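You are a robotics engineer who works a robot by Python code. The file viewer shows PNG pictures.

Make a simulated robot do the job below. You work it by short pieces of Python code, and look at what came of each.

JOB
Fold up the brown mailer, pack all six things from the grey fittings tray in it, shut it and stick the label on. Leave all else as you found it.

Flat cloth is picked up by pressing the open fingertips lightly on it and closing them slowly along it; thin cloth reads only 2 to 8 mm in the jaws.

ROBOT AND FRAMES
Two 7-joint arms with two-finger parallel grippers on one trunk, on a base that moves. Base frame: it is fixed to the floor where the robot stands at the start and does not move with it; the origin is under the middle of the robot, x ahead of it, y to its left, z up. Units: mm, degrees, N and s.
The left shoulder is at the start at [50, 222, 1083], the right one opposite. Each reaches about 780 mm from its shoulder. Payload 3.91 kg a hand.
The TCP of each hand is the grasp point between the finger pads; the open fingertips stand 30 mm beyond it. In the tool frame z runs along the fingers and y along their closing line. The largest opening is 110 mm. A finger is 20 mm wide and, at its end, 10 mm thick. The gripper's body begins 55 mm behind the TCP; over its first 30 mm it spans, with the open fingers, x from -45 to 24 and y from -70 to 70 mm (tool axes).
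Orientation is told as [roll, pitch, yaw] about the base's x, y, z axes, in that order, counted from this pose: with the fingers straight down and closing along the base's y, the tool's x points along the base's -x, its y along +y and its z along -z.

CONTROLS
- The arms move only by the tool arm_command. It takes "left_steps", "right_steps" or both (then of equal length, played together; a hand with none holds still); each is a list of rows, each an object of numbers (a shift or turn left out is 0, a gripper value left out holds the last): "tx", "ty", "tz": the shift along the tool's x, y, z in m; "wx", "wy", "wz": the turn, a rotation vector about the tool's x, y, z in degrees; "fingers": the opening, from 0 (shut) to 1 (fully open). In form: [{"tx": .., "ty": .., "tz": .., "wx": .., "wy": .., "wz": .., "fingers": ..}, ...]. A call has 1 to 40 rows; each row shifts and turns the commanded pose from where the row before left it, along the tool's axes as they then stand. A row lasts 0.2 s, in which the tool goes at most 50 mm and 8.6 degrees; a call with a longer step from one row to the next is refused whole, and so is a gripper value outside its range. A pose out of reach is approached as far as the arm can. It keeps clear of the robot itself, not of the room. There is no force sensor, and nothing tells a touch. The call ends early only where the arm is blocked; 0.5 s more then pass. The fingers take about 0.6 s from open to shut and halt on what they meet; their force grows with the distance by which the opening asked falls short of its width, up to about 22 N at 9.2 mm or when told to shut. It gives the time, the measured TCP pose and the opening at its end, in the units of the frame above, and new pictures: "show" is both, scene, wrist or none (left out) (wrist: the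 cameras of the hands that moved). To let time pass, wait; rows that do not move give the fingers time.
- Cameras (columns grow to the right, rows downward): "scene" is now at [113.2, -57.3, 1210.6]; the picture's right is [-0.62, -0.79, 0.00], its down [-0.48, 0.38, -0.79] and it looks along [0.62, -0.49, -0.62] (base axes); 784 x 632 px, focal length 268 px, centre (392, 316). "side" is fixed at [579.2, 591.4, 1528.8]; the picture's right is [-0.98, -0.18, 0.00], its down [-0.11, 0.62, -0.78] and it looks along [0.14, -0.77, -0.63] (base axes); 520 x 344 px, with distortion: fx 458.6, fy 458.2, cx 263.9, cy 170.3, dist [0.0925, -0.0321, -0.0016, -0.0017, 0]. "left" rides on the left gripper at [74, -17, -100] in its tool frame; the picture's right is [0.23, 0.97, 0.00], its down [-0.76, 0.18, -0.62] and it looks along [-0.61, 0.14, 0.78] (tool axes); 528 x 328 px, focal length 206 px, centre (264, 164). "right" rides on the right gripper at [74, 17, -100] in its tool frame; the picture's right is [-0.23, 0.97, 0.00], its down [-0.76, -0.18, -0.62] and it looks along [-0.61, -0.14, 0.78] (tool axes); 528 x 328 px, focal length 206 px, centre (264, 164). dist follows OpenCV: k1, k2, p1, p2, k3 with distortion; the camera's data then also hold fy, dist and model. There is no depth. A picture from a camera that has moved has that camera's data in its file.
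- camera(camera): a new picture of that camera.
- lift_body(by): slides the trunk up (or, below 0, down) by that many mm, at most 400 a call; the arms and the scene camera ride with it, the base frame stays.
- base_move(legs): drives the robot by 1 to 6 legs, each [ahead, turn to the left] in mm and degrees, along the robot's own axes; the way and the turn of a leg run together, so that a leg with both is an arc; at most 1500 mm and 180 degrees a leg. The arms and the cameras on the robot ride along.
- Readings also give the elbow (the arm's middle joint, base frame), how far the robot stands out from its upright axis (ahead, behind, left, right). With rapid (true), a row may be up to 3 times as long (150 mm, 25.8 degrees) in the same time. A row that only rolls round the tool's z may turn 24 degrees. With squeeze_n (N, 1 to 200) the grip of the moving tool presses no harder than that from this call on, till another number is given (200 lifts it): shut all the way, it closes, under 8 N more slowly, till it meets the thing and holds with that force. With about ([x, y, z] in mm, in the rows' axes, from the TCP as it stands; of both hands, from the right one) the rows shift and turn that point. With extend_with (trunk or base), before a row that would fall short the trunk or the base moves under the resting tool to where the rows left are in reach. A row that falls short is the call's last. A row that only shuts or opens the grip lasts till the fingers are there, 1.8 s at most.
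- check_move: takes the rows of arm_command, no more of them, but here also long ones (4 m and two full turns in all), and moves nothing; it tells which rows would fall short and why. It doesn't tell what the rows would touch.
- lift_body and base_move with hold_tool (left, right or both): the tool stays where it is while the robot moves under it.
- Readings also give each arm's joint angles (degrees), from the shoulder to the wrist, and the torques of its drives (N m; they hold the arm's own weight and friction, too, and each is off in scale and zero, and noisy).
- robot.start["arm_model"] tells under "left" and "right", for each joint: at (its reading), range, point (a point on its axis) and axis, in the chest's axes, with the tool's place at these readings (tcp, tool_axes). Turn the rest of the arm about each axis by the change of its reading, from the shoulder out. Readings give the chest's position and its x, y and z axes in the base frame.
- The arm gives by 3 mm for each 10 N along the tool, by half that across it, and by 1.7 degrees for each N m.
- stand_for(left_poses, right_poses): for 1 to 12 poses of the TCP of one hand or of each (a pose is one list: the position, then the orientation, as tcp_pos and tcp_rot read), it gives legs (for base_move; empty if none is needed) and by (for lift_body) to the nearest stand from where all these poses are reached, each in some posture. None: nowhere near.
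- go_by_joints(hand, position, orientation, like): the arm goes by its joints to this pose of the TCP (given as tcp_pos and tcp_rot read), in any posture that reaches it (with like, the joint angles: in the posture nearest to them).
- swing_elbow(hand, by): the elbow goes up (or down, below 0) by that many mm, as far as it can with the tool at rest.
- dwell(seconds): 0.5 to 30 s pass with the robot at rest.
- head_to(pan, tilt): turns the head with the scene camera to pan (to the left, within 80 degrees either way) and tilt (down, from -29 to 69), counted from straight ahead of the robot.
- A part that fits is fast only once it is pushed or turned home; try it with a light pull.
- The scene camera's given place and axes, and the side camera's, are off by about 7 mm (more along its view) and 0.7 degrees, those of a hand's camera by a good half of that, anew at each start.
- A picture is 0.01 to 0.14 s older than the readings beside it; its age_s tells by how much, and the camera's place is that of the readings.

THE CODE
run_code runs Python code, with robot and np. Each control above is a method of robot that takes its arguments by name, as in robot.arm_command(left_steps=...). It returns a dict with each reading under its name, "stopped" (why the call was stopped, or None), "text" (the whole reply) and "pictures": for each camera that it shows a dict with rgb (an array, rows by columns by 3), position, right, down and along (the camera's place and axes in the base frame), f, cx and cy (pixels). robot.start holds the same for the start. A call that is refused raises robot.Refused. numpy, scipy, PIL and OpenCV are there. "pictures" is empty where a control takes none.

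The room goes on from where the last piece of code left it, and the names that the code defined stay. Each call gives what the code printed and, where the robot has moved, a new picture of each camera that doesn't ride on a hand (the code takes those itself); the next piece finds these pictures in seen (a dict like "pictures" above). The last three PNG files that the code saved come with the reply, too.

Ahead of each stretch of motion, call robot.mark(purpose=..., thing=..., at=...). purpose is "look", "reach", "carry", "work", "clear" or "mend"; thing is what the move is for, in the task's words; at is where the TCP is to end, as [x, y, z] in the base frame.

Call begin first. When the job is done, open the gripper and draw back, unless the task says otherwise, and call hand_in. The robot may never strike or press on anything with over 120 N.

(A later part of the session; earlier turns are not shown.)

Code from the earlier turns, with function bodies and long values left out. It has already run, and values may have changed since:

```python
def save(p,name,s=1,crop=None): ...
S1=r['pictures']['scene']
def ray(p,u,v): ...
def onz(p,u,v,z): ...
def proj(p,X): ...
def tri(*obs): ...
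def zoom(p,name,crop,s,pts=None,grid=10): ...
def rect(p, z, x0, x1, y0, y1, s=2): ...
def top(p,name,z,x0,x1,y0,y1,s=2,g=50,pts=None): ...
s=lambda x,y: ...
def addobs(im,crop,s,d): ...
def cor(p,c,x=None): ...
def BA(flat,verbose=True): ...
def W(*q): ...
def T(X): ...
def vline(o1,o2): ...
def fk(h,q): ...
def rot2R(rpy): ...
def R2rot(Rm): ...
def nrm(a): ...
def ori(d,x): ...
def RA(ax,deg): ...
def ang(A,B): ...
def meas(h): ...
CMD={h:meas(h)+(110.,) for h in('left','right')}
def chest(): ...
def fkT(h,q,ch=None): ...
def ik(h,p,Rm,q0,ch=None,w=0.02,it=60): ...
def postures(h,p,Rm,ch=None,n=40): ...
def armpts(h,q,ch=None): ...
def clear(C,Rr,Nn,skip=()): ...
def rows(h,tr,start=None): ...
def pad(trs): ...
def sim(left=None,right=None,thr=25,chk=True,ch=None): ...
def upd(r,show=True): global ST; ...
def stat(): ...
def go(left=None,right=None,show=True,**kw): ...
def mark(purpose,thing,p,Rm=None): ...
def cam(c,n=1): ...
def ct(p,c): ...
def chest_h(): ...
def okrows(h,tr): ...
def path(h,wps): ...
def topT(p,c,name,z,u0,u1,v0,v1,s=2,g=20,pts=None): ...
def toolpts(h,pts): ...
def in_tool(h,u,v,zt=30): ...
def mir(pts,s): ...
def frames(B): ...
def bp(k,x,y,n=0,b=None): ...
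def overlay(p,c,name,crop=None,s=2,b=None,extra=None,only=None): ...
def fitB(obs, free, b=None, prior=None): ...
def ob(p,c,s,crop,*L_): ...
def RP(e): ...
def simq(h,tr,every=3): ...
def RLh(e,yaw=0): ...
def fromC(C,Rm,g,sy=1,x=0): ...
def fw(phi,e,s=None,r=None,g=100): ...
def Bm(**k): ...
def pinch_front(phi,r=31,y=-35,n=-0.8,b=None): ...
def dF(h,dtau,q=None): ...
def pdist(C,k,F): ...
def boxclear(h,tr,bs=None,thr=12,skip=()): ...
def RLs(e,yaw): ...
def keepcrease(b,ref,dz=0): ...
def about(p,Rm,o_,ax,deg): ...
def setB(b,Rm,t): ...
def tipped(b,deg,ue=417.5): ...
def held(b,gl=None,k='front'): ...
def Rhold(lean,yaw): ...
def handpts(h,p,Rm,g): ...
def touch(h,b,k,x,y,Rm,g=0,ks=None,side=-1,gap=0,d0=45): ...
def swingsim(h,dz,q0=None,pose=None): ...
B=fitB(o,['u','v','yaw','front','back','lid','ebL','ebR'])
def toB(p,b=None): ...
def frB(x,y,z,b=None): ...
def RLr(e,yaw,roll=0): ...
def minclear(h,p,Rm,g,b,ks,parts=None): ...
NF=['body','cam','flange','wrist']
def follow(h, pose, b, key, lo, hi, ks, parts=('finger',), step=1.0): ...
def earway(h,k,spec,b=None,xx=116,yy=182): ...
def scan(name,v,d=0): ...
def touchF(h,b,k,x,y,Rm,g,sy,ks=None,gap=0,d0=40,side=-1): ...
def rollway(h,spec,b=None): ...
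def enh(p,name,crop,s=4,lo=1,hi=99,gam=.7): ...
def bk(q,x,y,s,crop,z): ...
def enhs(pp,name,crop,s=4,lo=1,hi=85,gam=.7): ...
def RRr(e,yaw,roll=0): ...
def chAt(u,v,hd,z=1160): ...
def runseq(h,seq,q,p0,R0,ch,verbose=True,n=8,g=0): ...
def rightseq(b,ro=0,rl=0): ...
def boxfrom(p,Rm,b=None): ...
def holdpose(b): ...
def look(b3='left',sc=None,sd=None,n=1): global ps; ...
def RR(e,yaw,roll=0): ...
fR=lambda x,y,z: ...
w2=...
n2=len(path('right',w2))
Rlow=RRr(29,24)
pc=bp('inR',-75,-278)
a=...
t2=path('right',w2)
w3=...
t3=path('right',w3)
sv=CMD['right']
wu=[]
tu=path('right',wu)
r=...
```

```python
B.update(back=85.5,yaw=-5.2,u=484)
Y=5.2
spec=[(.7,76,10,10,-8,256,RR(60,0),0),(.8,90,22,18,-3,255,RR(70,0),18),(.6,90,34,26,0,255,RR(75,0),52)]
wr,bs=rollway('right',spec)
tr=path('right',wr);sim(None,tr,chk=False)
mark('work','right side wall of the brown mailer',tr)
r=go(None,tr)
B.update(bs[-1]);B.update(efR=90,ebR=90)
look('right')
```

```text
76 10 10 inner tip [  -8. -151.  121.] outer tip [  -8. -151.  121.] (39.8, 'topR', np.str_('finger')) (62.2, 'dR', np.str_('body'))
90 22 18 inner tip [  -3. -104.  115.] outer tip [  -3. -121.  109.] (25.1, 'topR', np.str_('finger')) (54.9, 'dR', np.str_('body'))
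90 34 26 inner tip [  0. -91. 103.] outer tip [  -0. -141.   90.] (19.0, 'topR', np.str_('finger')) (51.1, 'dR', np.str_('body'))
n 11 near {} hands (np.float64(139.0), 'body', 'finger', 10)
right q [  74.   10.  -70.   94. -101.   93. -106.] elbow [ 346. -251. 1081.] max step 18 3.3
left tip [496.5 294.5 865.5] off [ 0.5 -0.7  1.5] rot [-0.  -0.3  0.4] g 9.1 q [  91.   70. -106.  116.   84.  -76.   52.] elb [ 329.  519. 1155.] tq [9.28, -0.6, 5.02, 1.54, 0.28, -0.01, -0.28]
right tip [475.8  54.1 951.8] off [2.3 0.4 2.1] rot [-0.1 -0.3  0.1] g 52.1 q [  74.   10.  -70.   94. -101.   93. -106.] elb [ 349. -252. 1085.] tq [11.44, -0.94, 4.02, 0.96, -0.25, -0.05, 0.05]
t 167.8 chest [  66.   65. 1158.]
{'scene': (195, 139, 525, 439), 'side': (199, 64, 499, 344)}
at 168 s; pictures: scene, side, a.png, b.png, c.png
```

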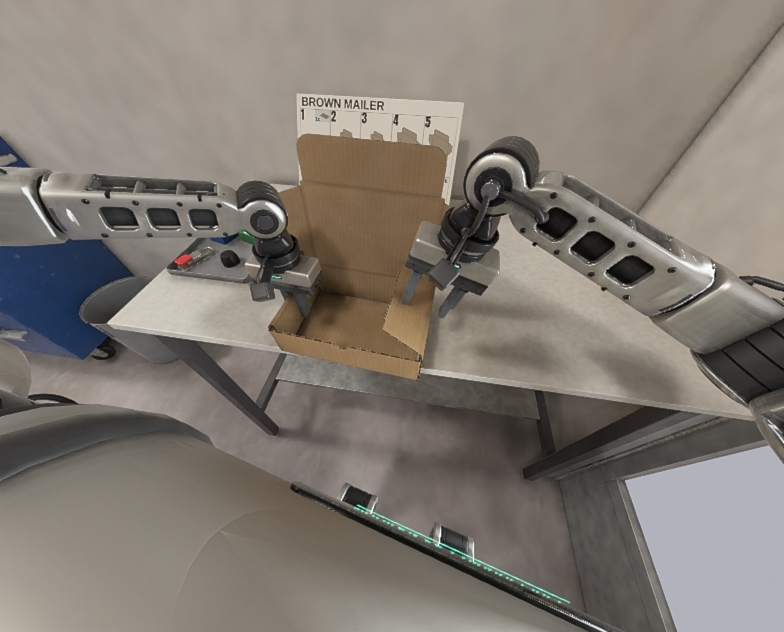

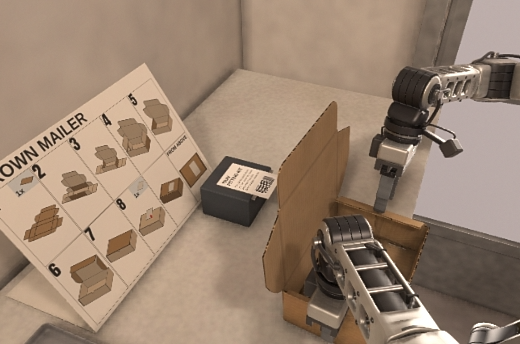

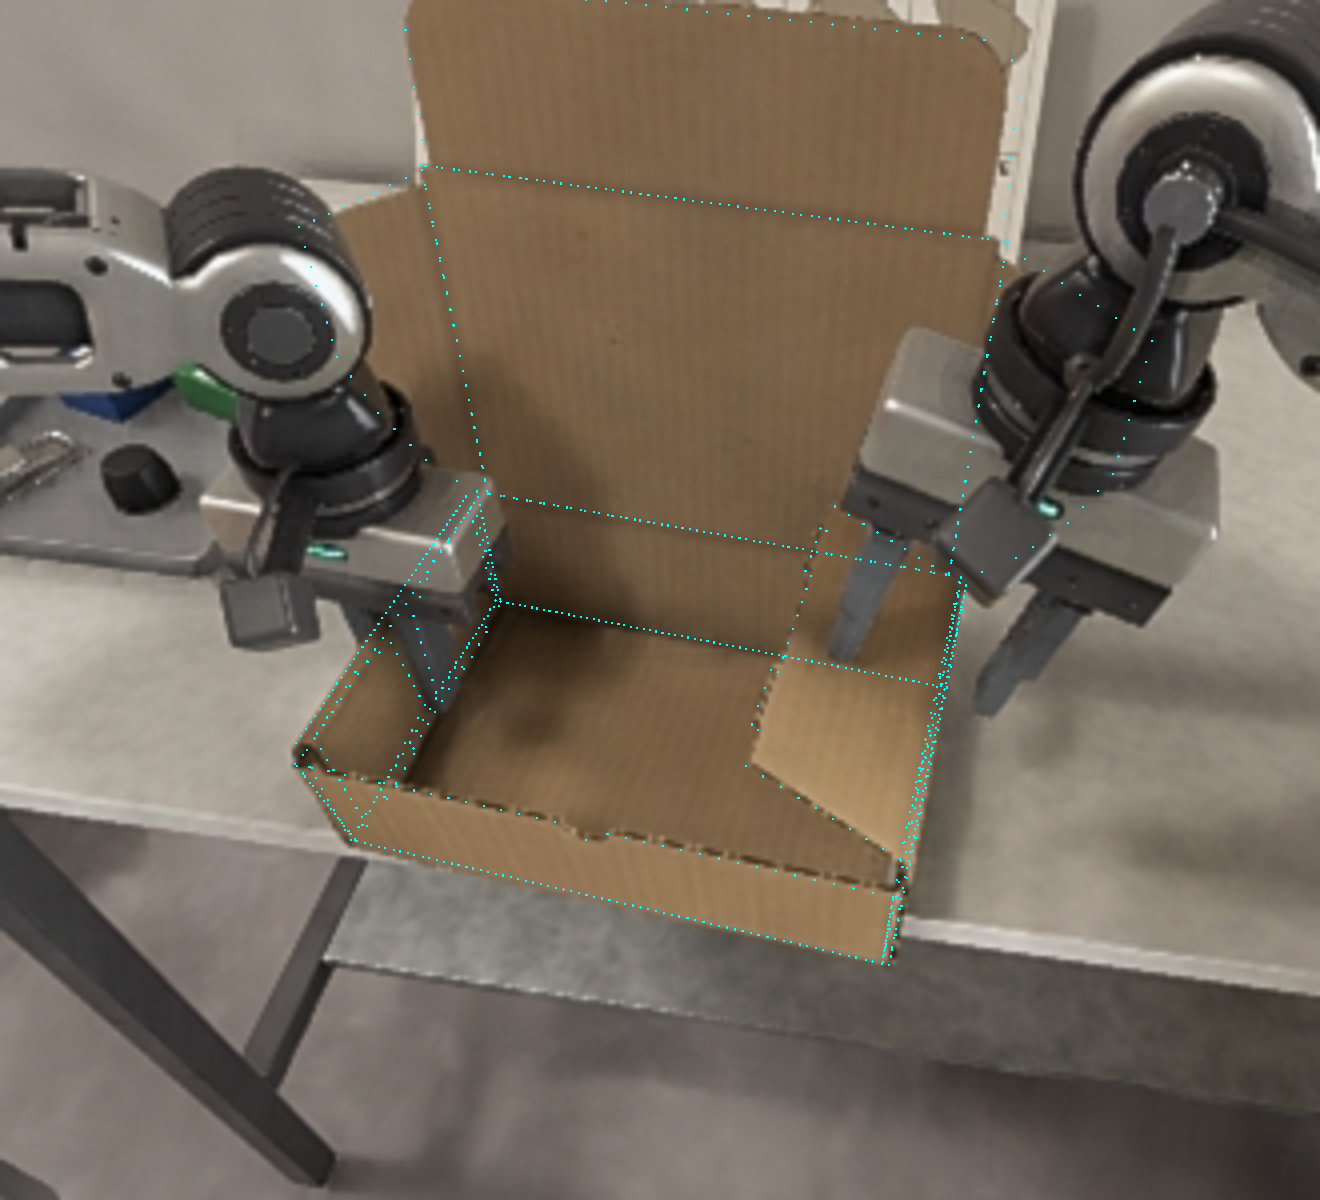

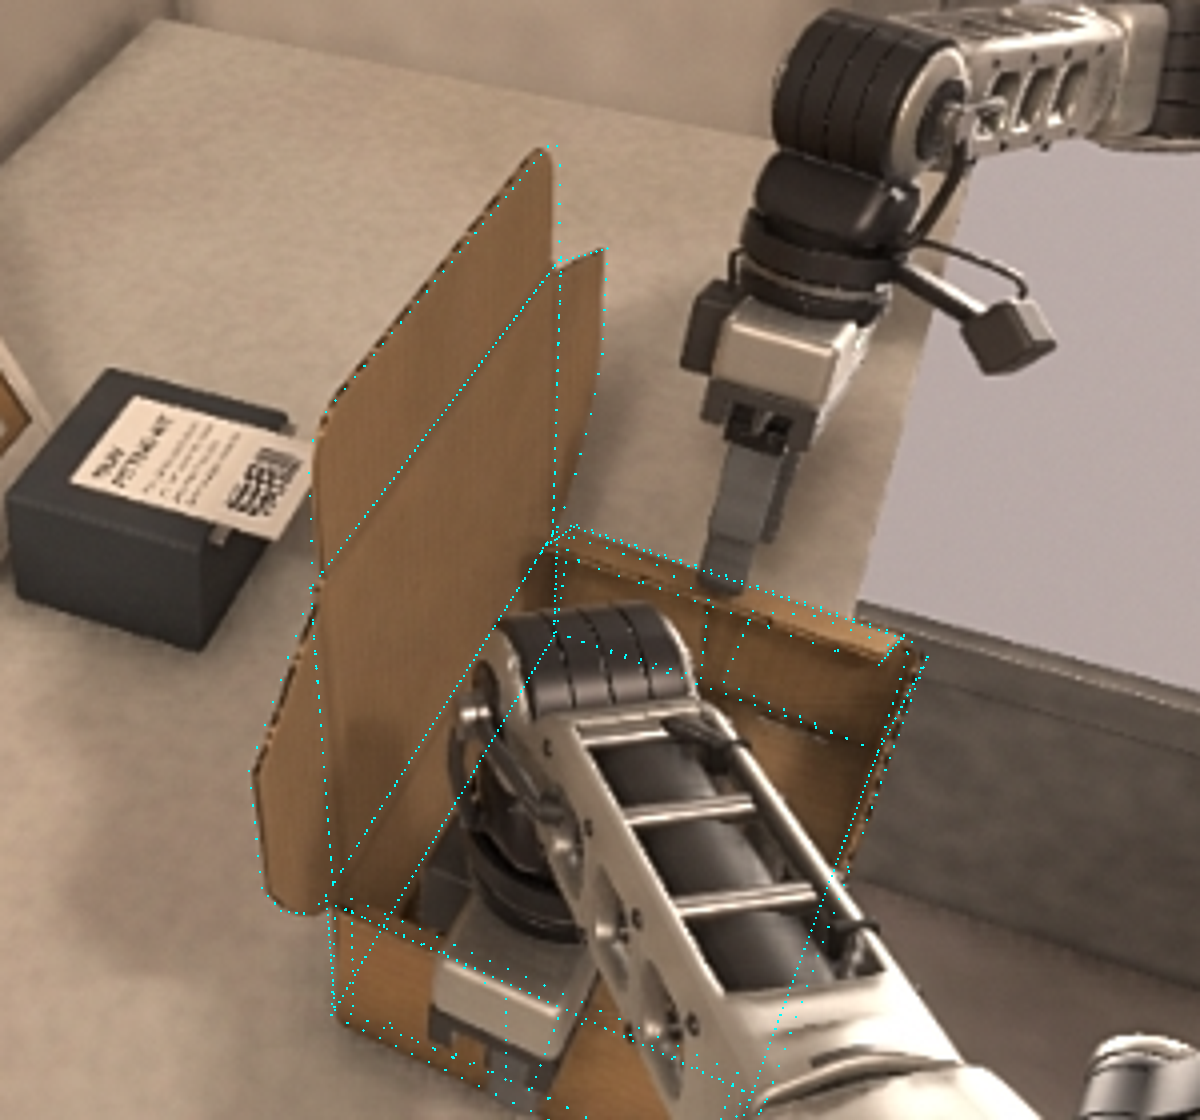

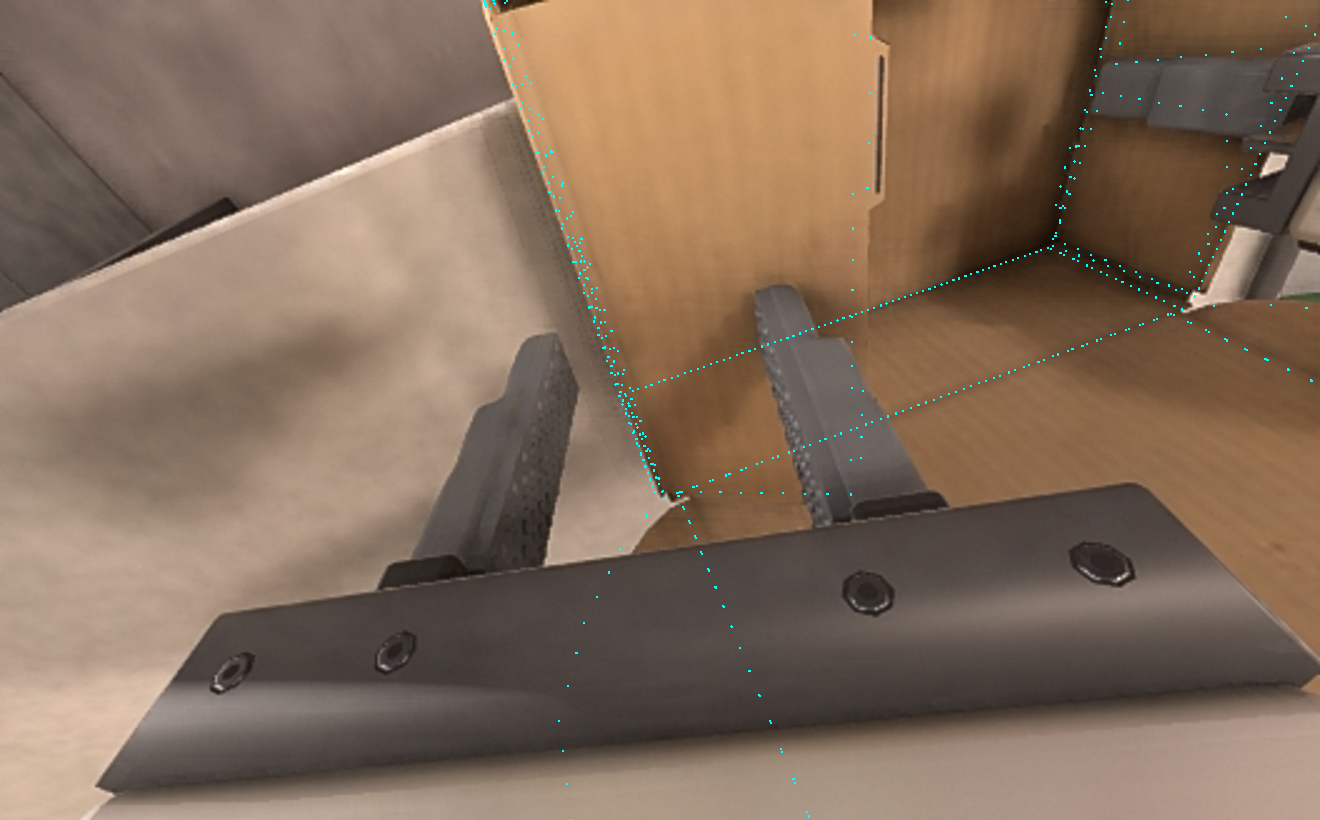

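```python
spec=[(.6,90,52,40,0,261,RR(79,0),70),(.7,90,76,54,0,267,RR(83,0),64),(.5,90,88,64,0,269,RR(87,0),46)]
wr,bs=rollway('right',spec)
Rq=RR(90,0)
wr+=[(.4,fR(0,119,11),Rq,34),(.6,fR(0,125,11),Rq,14),(.8,fR(0,126,11),Rq,0)]
tr=path('right',wr)
for i,(p,Rm,g) in enumerate(tr):
    print(i,toB(p+Rm@np.array([0,g/2,0])).round(0),toB(p+Rm@np.array([0,-g/2,0])).round(0),round(g))
sim(None,tr,chk=False)
mark('work','right inner wall of the brown mailer',tr)
r=go(None,tr);print(toB(meas('right')[0]))
B.update(topR=90,inR=90)
look('right')
```

```text
90 52 40 inner tip [ -0. -74.  78.] outer tip [  -0. -143.   65.] (13.0, 'outR', np.str_('finger')) (49.4, 'dR', np.str_('body'))
90 76 54 inner tip [ -0. -77.  39.] outer tip [  -0. -141.   31.] (10.5, 'outR', np.str_('finger')) (41.2, 'inR', np.str_('body'))
90 88 64 inner tip [  0. -92.  20.] outer tip [   0. -138.   18.] (7.2, 'outR', np.str_('finger')) (27.6, 'inR', np.str_('body'))
0 [ -0. -86.  98.] [  -0. -142.   84.] 58
1 [ -0. -79.  88.] [  -0. -142.   75.] 64
2 [ -0. -74.  78.] [  -0. -143.   65.] 70
3 [ -0. -75.  67.] [  -0. -142.   55.] 68
4 [ -0. -76.  55.] [  -0. -142.   45.] 67
5 [ -0. -77.  44.] [  -0. -141.   35.] 65
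6 [ -0. -80.  35.] [  -0. -140.   28.] 60
7 [  0. -86.  27.] [   0. -139.   23.] 53
8 [  0. -92.  20.] [   0. -138.   18.] 46
9 [  0. -97.  14.] [  -0. -137.   13.] 40
10 [   0. -102.   11.] [   0. -136.   11.] 34
11 [   0. -108.   11.] [   0. -135.   11.] 27
12 [   0. -113.   11.] [  -0. -134.   11.] 21
13 [   0. -118.   11.] [   0. -132.   11.] 14
14 [   0. -120.   11.] [   0. -131.   11.] 11
15 [   0. -122.   11.] [  -0. -129.   11.] 7
16 [  -0. -124.   11.] [   0. -128.   11.] 3
17 [  -0. -126.   11.] [  -0. -126.   11.] 0
n 18 near {('right', 'table', 'finger'): (np.float64(14.0), 10)} hands (np.float64(105.3), 'body', 'body', 9)
right q [  72.    4.  -82.   86. -109.   95. -106.] elbow [ 350. -217. 1066.] max step 11 1.9
left tip [496.6 293.8 866.2] off [ 0.5 -1.4  2.2] rot [ 0.1 -0.5  0.1] g 9.1 q [  91.   70. -106.  116.   84.  -76.   52.] elb [ 328.  520. 1154.] tq [10.45, -0.11, 5.17, 0.71, 0.05, -0.32, 0.01]
right tip [472.4  44.5 865.1] off [-0.2  0.7  1.1] rot [0.2 0.2 0.1] g 8.8 q [  71.    3.  -82.   85. -109.   95. -107.] elb [ 351. -215. 1068.] tq [10.12, 0.12, 3.27, 1.25, -0.2, 0.33, 0.01]
t 172.2 chest [  65.   65. 1158.]
[  -0.27 -125.35   12.1 ]
{'scene': (195, 139, 525, 439), 'side': (199, 64, 499, 344)}
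at 172 s; pictures: scene, side, a.png, b.png, c.png
```

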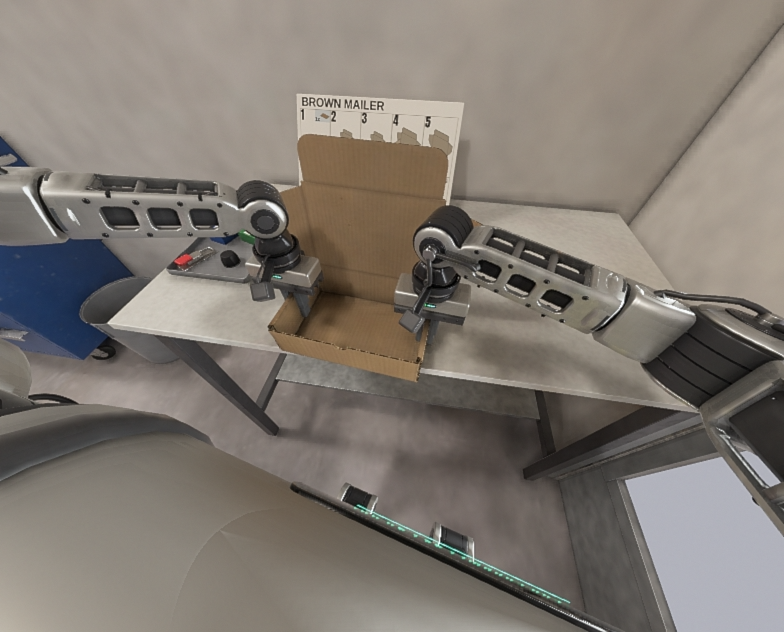

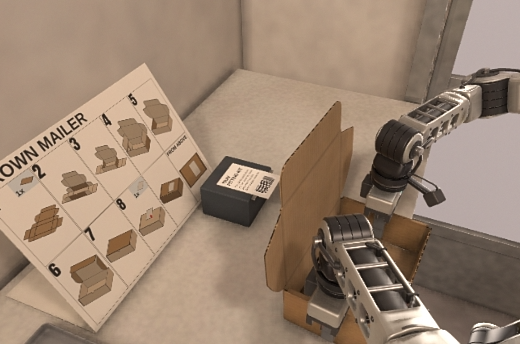

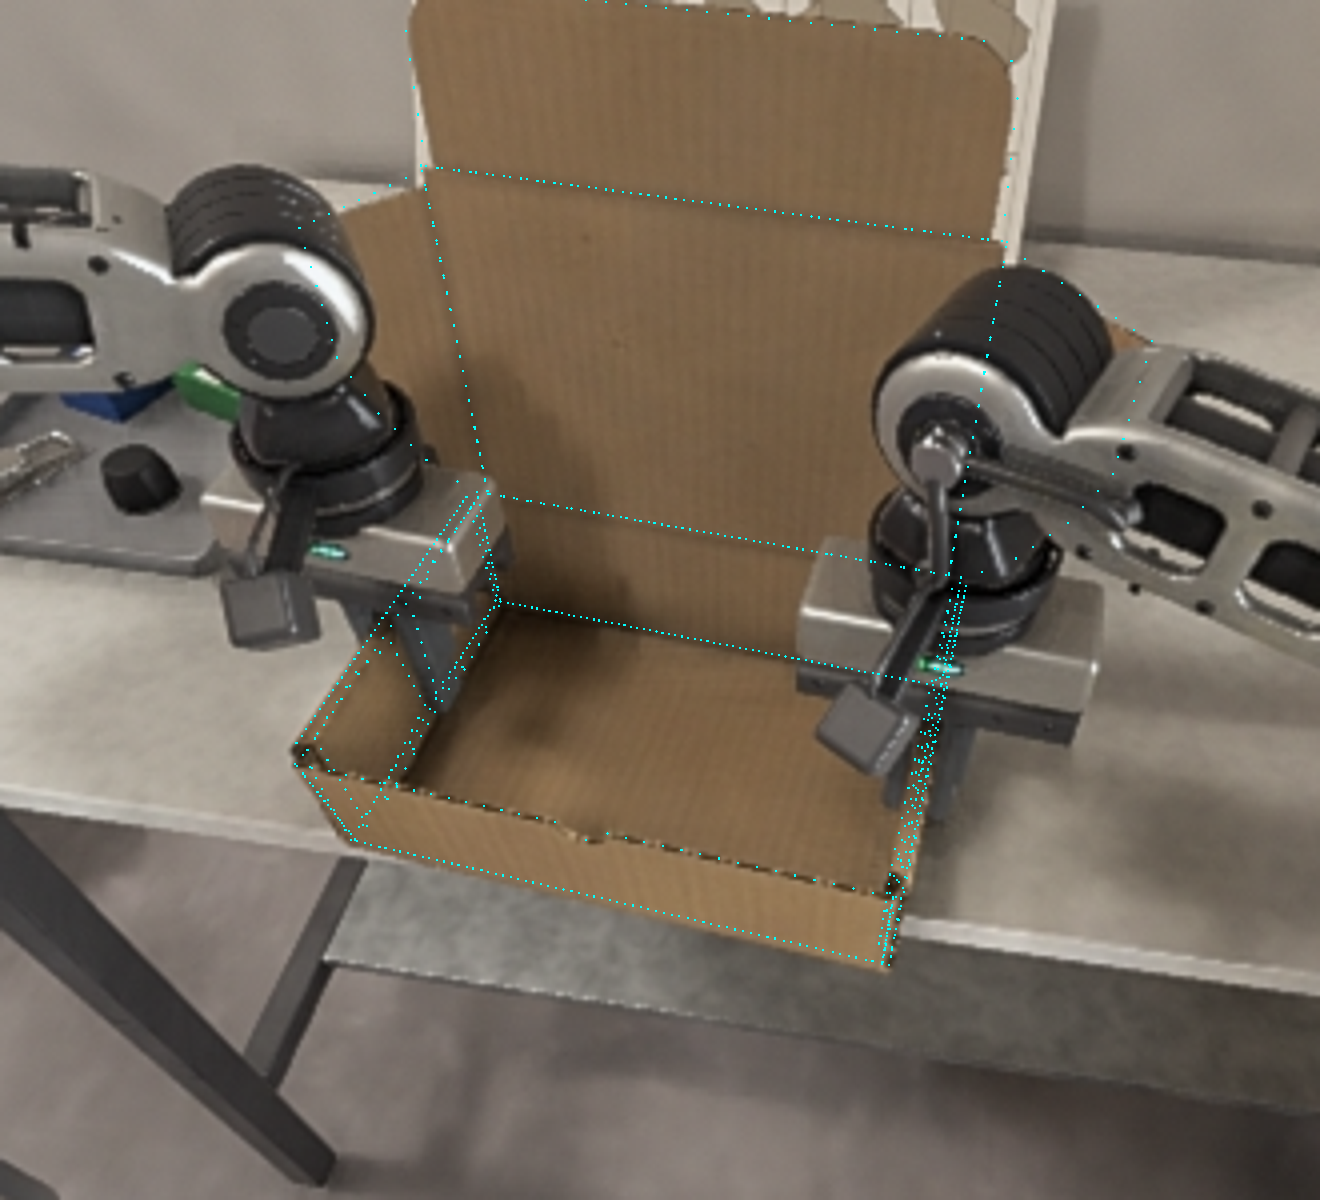

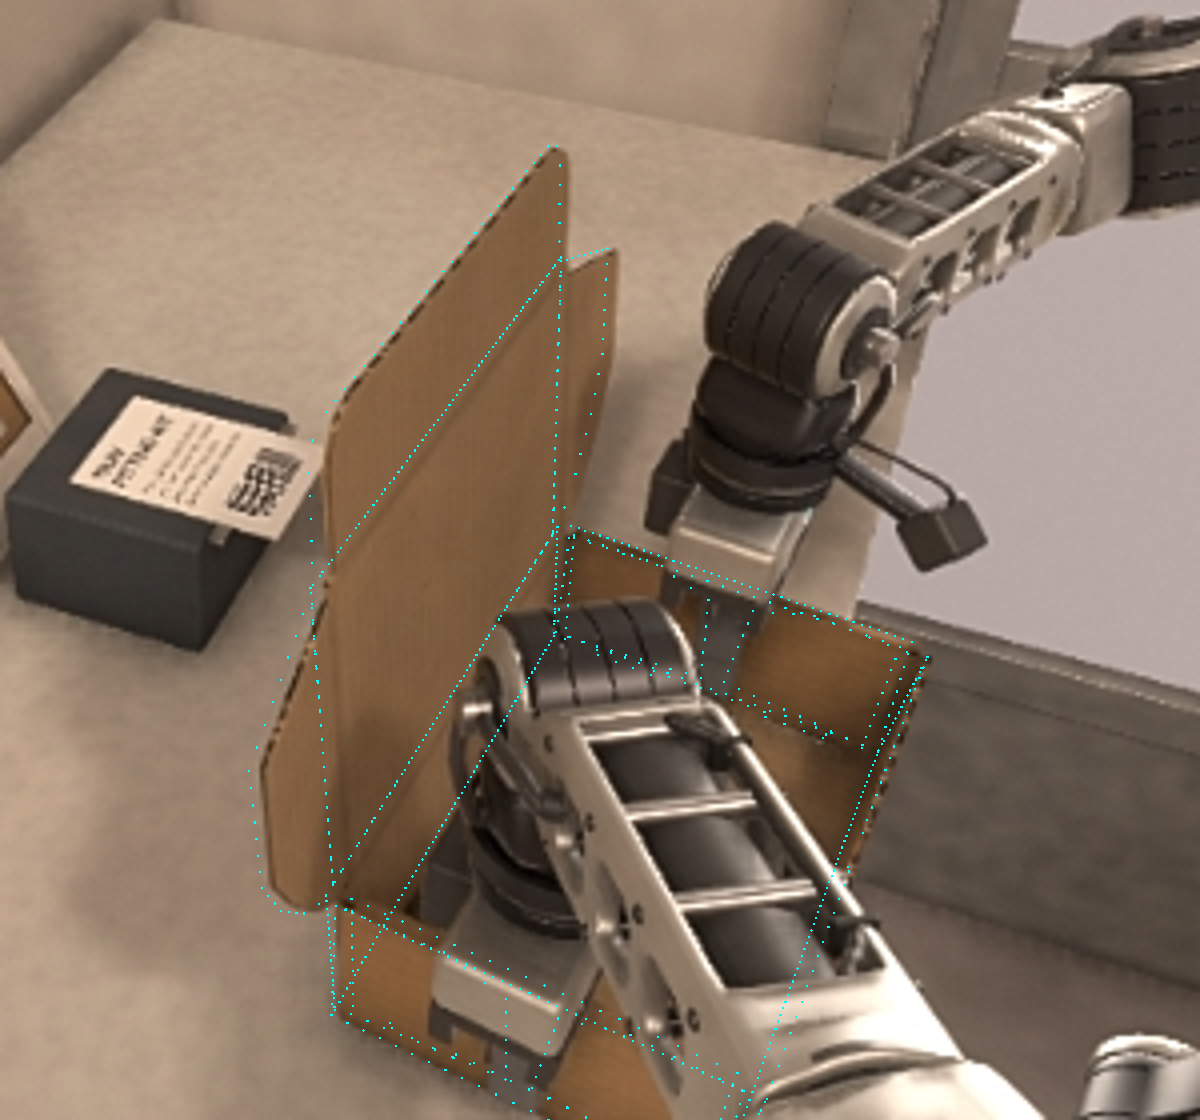

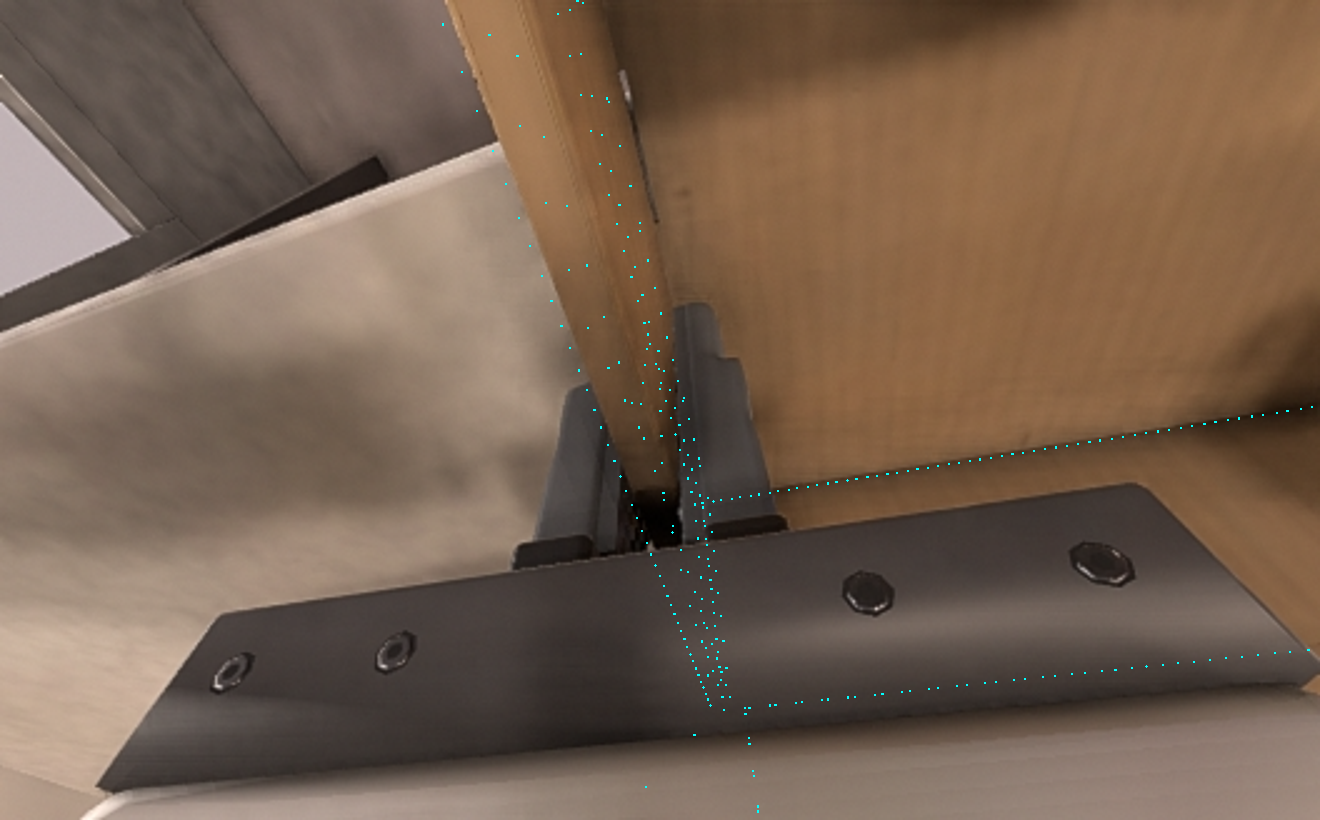

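```python
pr0=cam('right',3)
tr=path('right',[(.6,fR(0,126,1),Rq,0),(.3,None,None,0),(.4,fR(0,126,11),Rq,0),(.6,fR(0,125.5,12),Rq,30),(.2,None,None,30)])
mark('work','right inner wall of the brown mailer',tr)
r=go(None,tr)
pr2=cam('right',3)
enhs([pr0,pr2],'a.png',(170,0,320,210),5,1,90)
pS=cam('side',3);enh(pS,'b.png',(325,185,445,290),10,1,97)
```

```text
left tip [497.1 294.  866.9] off [ 1.  -1.2  2.9] rot [-0.  -0.2 -0. ] g 9.1 q [  91.   70. -106.  116.   84.  -76.   52.] elb [ 325.  518. 1156.] tq [9.78, 0.27, 5.26, 1.03, 0.06, 0.08, 0.04]
right tip [472.7  44.5 863.8] off [ 0.1  0.2 -1.2] rot [-0.2  0.2  0.1] g 30.2 q [  72.    3.  -82.   85. -109.   95. -106.] elb [ 352. -215. 1066.] tq [12.33, -1.35, 4.88, 1.96, 0.05, -0.02, 0.01]
t 174.7 chest [  66.   65. 1158.]
at 175 s; pictures: scene, side, a.png, b.png
```

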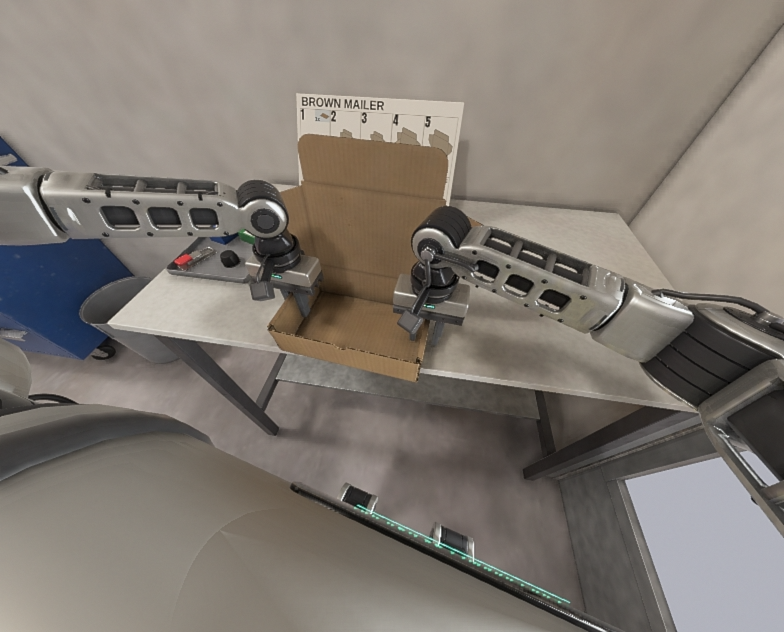

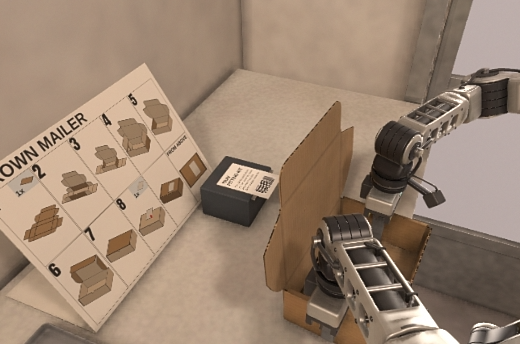

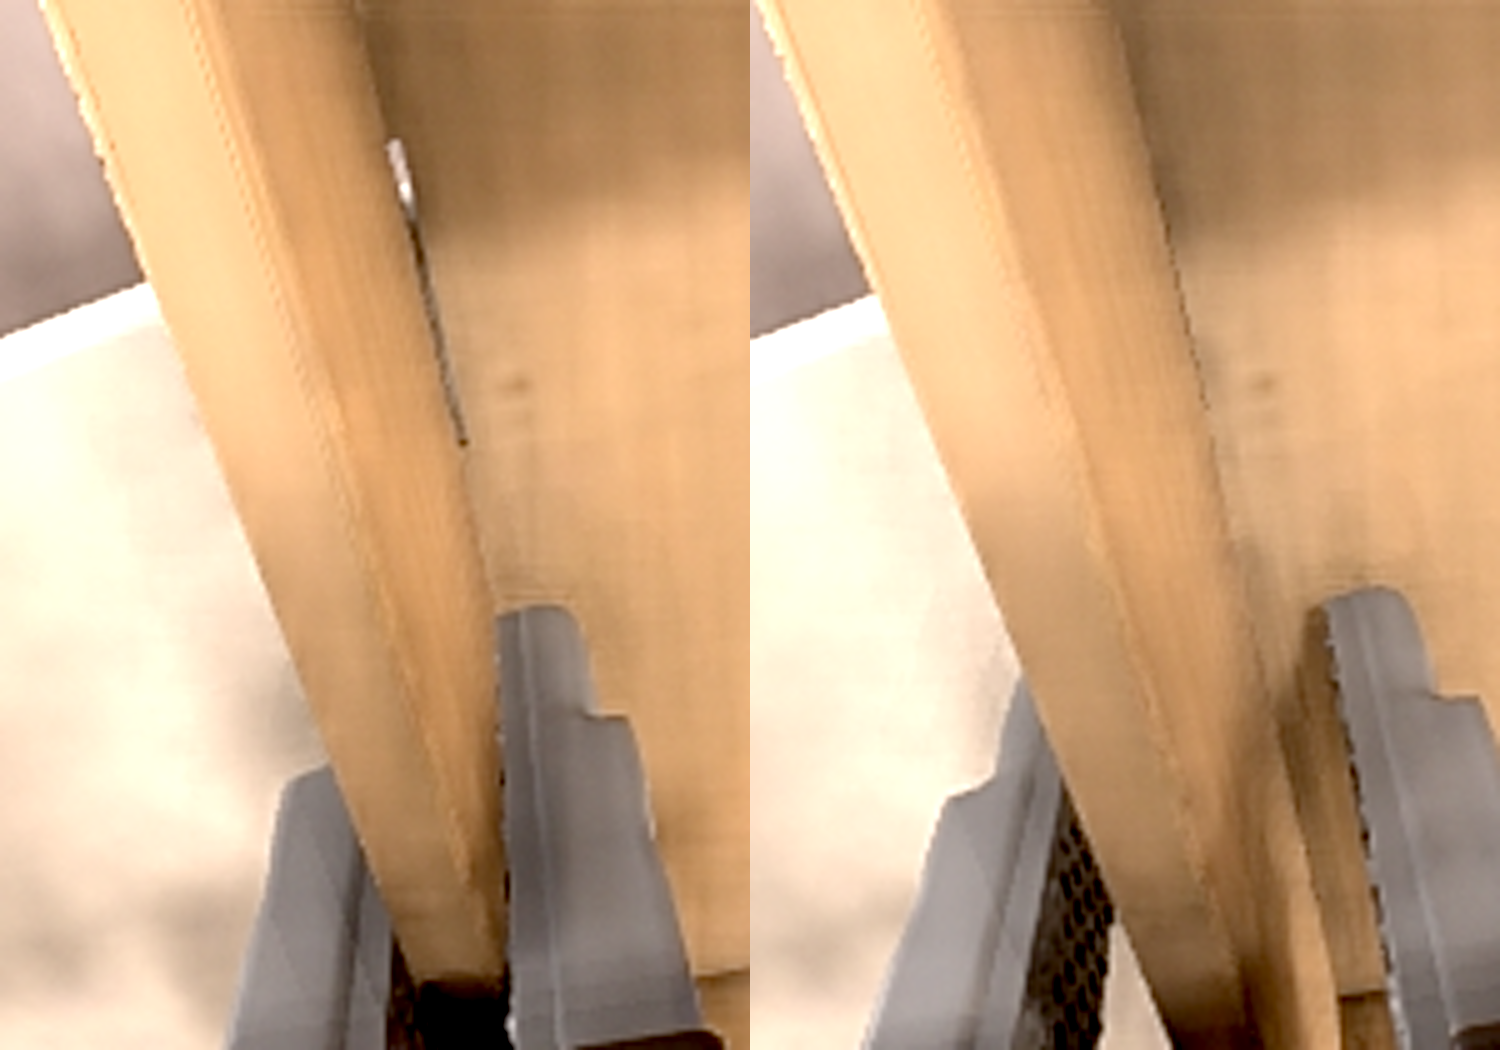

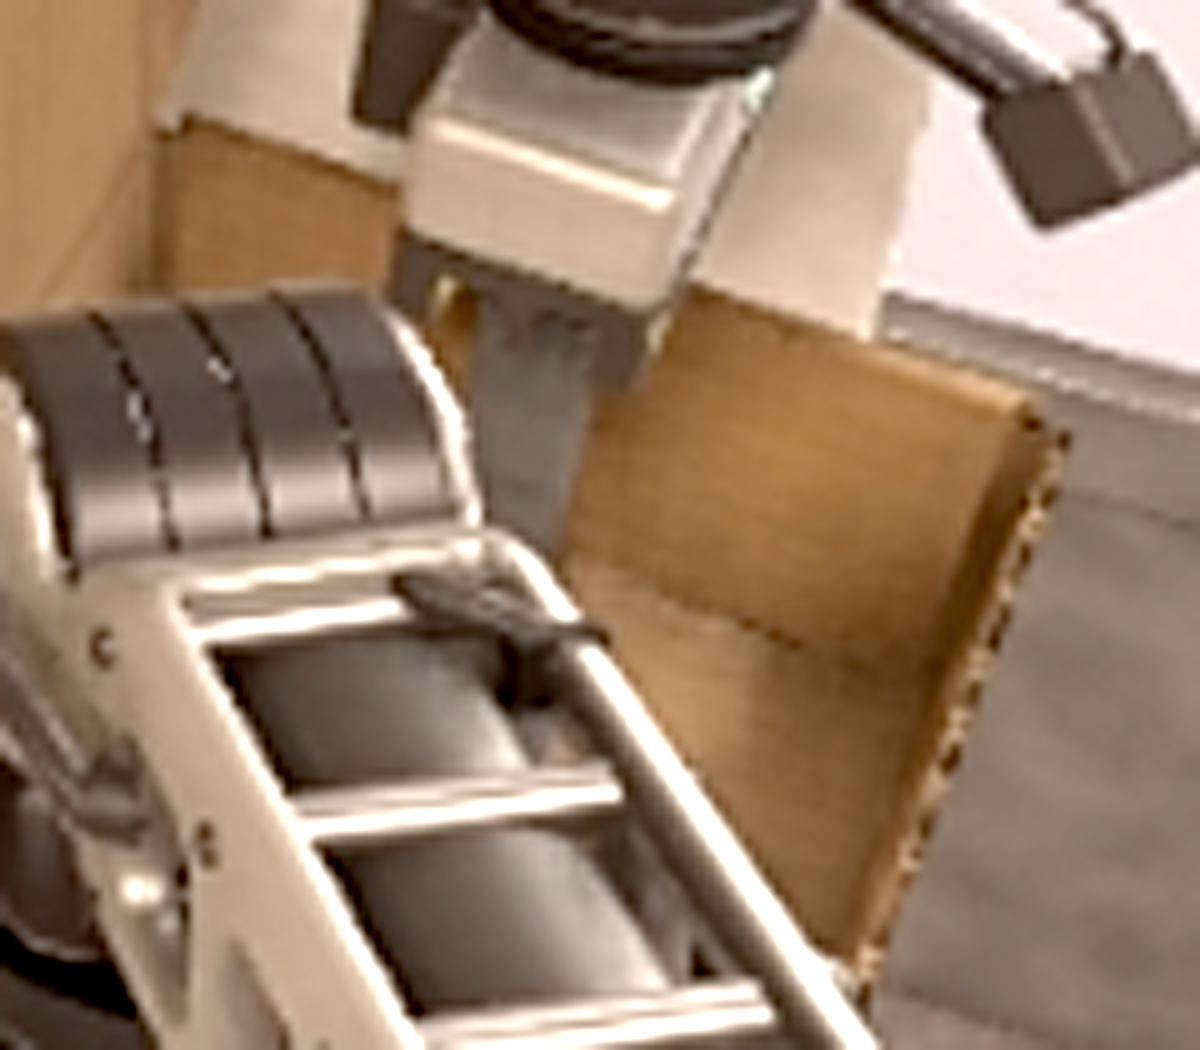

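```python
c0,C0=chest();print(c0,C0.round(2))
def probe(h,poses):
    return robot.check_move(**{h+'_steps':rows(h,[(p,Rm,CMD[h][2]) for p,Rm in poses])})['text']
for z in (840,960,1060):
    Rm=C0@ori([0,np.cos(.5),-np.sin(.5)],[0,0,1])
    P=[(CMD['right'][0]+[0,0,120],CMD['right'][1])]+[(c0+C0@np.array([d,40,z-c0[2]]),Rm) for d in (330,290,260,240,220,200,180,160,140,120)]
    print(z,probe('right',P)[:420])
pS=cam('scene',4);enh(pS,'a.png',(140,215,290,300),9,1,99,.9)
```

```text
[  65.65   65.25 1158.  ] [[ 0.98  0.19  0.  ]
 [-0.19  0.98  0.  ]
 [ 0.    0.    1.  ]]
840 right hand would fall short: row 10, 11 (row 10: the arm would meet the robot's body; short by 18.0 mm and 0.0 degrees; no clear posture reaches the last pose from here; it does with the base -100.0 mm ahead and 0.0 to the left; with extend_with the robot looks for a place from which the rows are in reach)
960 right hand would fall short: row 6, 7, 8, 9, 10, 11 (row 6: joint 4 at its end (1 is at the shoulder); short by 16.0 mm and 0.0 degrees; no clear posture reaches the last pose from here; it does with the base -100.0 mm ahead and 0.0 to the left and the trunk moved by -300.0; with extend_with the robot looks for a place from which the rows are in reach)
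1060 right hand would fall short: row 5, 6, 7, 8, 9, 10, 11 (row 5: joint 4 at its end (1 is at the shoulder); short by 18.0 mm and 0.0 degrees; no clear posture reaches the last pose from here; it does with the base -100.0 mm ahead and 0.0 to the left and the trunk moved by -150.0; with extend_with the robot looks for a place from which the rows are in reach)
at 175 s; pictures: scene, side, a.png
```

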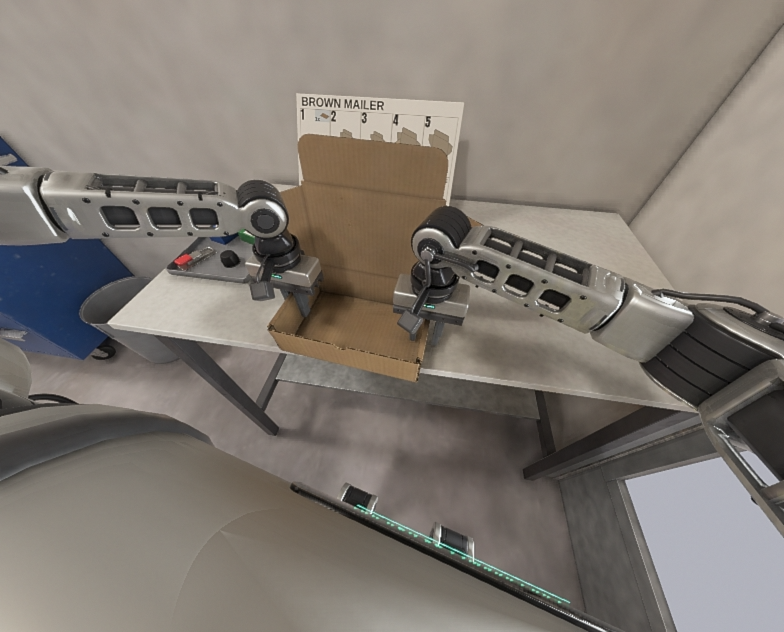

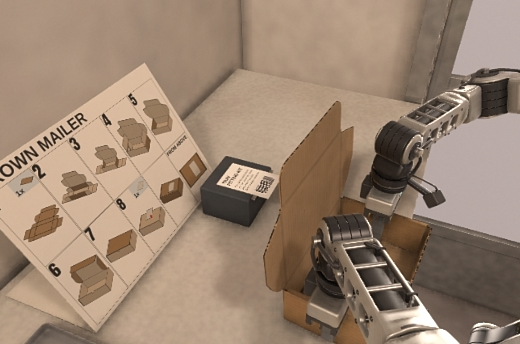

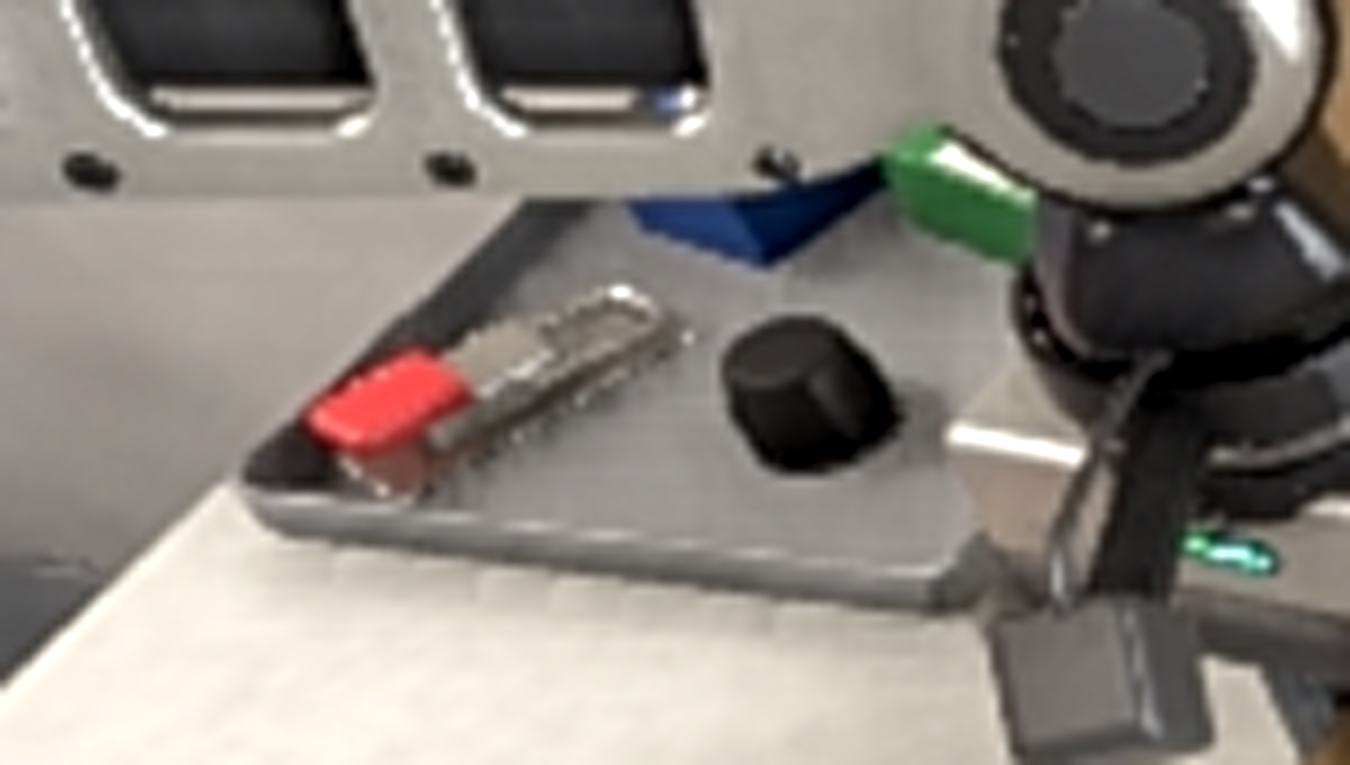

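```python
qa=ct(S1,'scene');qb=ct(pS,'scene')
zoom(S1,'a.png',(150,300,660,632),3,grid=20);zoom(pS,'b.png',(140,320,660,560),3,grid=20)
```

```text
at 175 s; pictures: a.png, b.png
```

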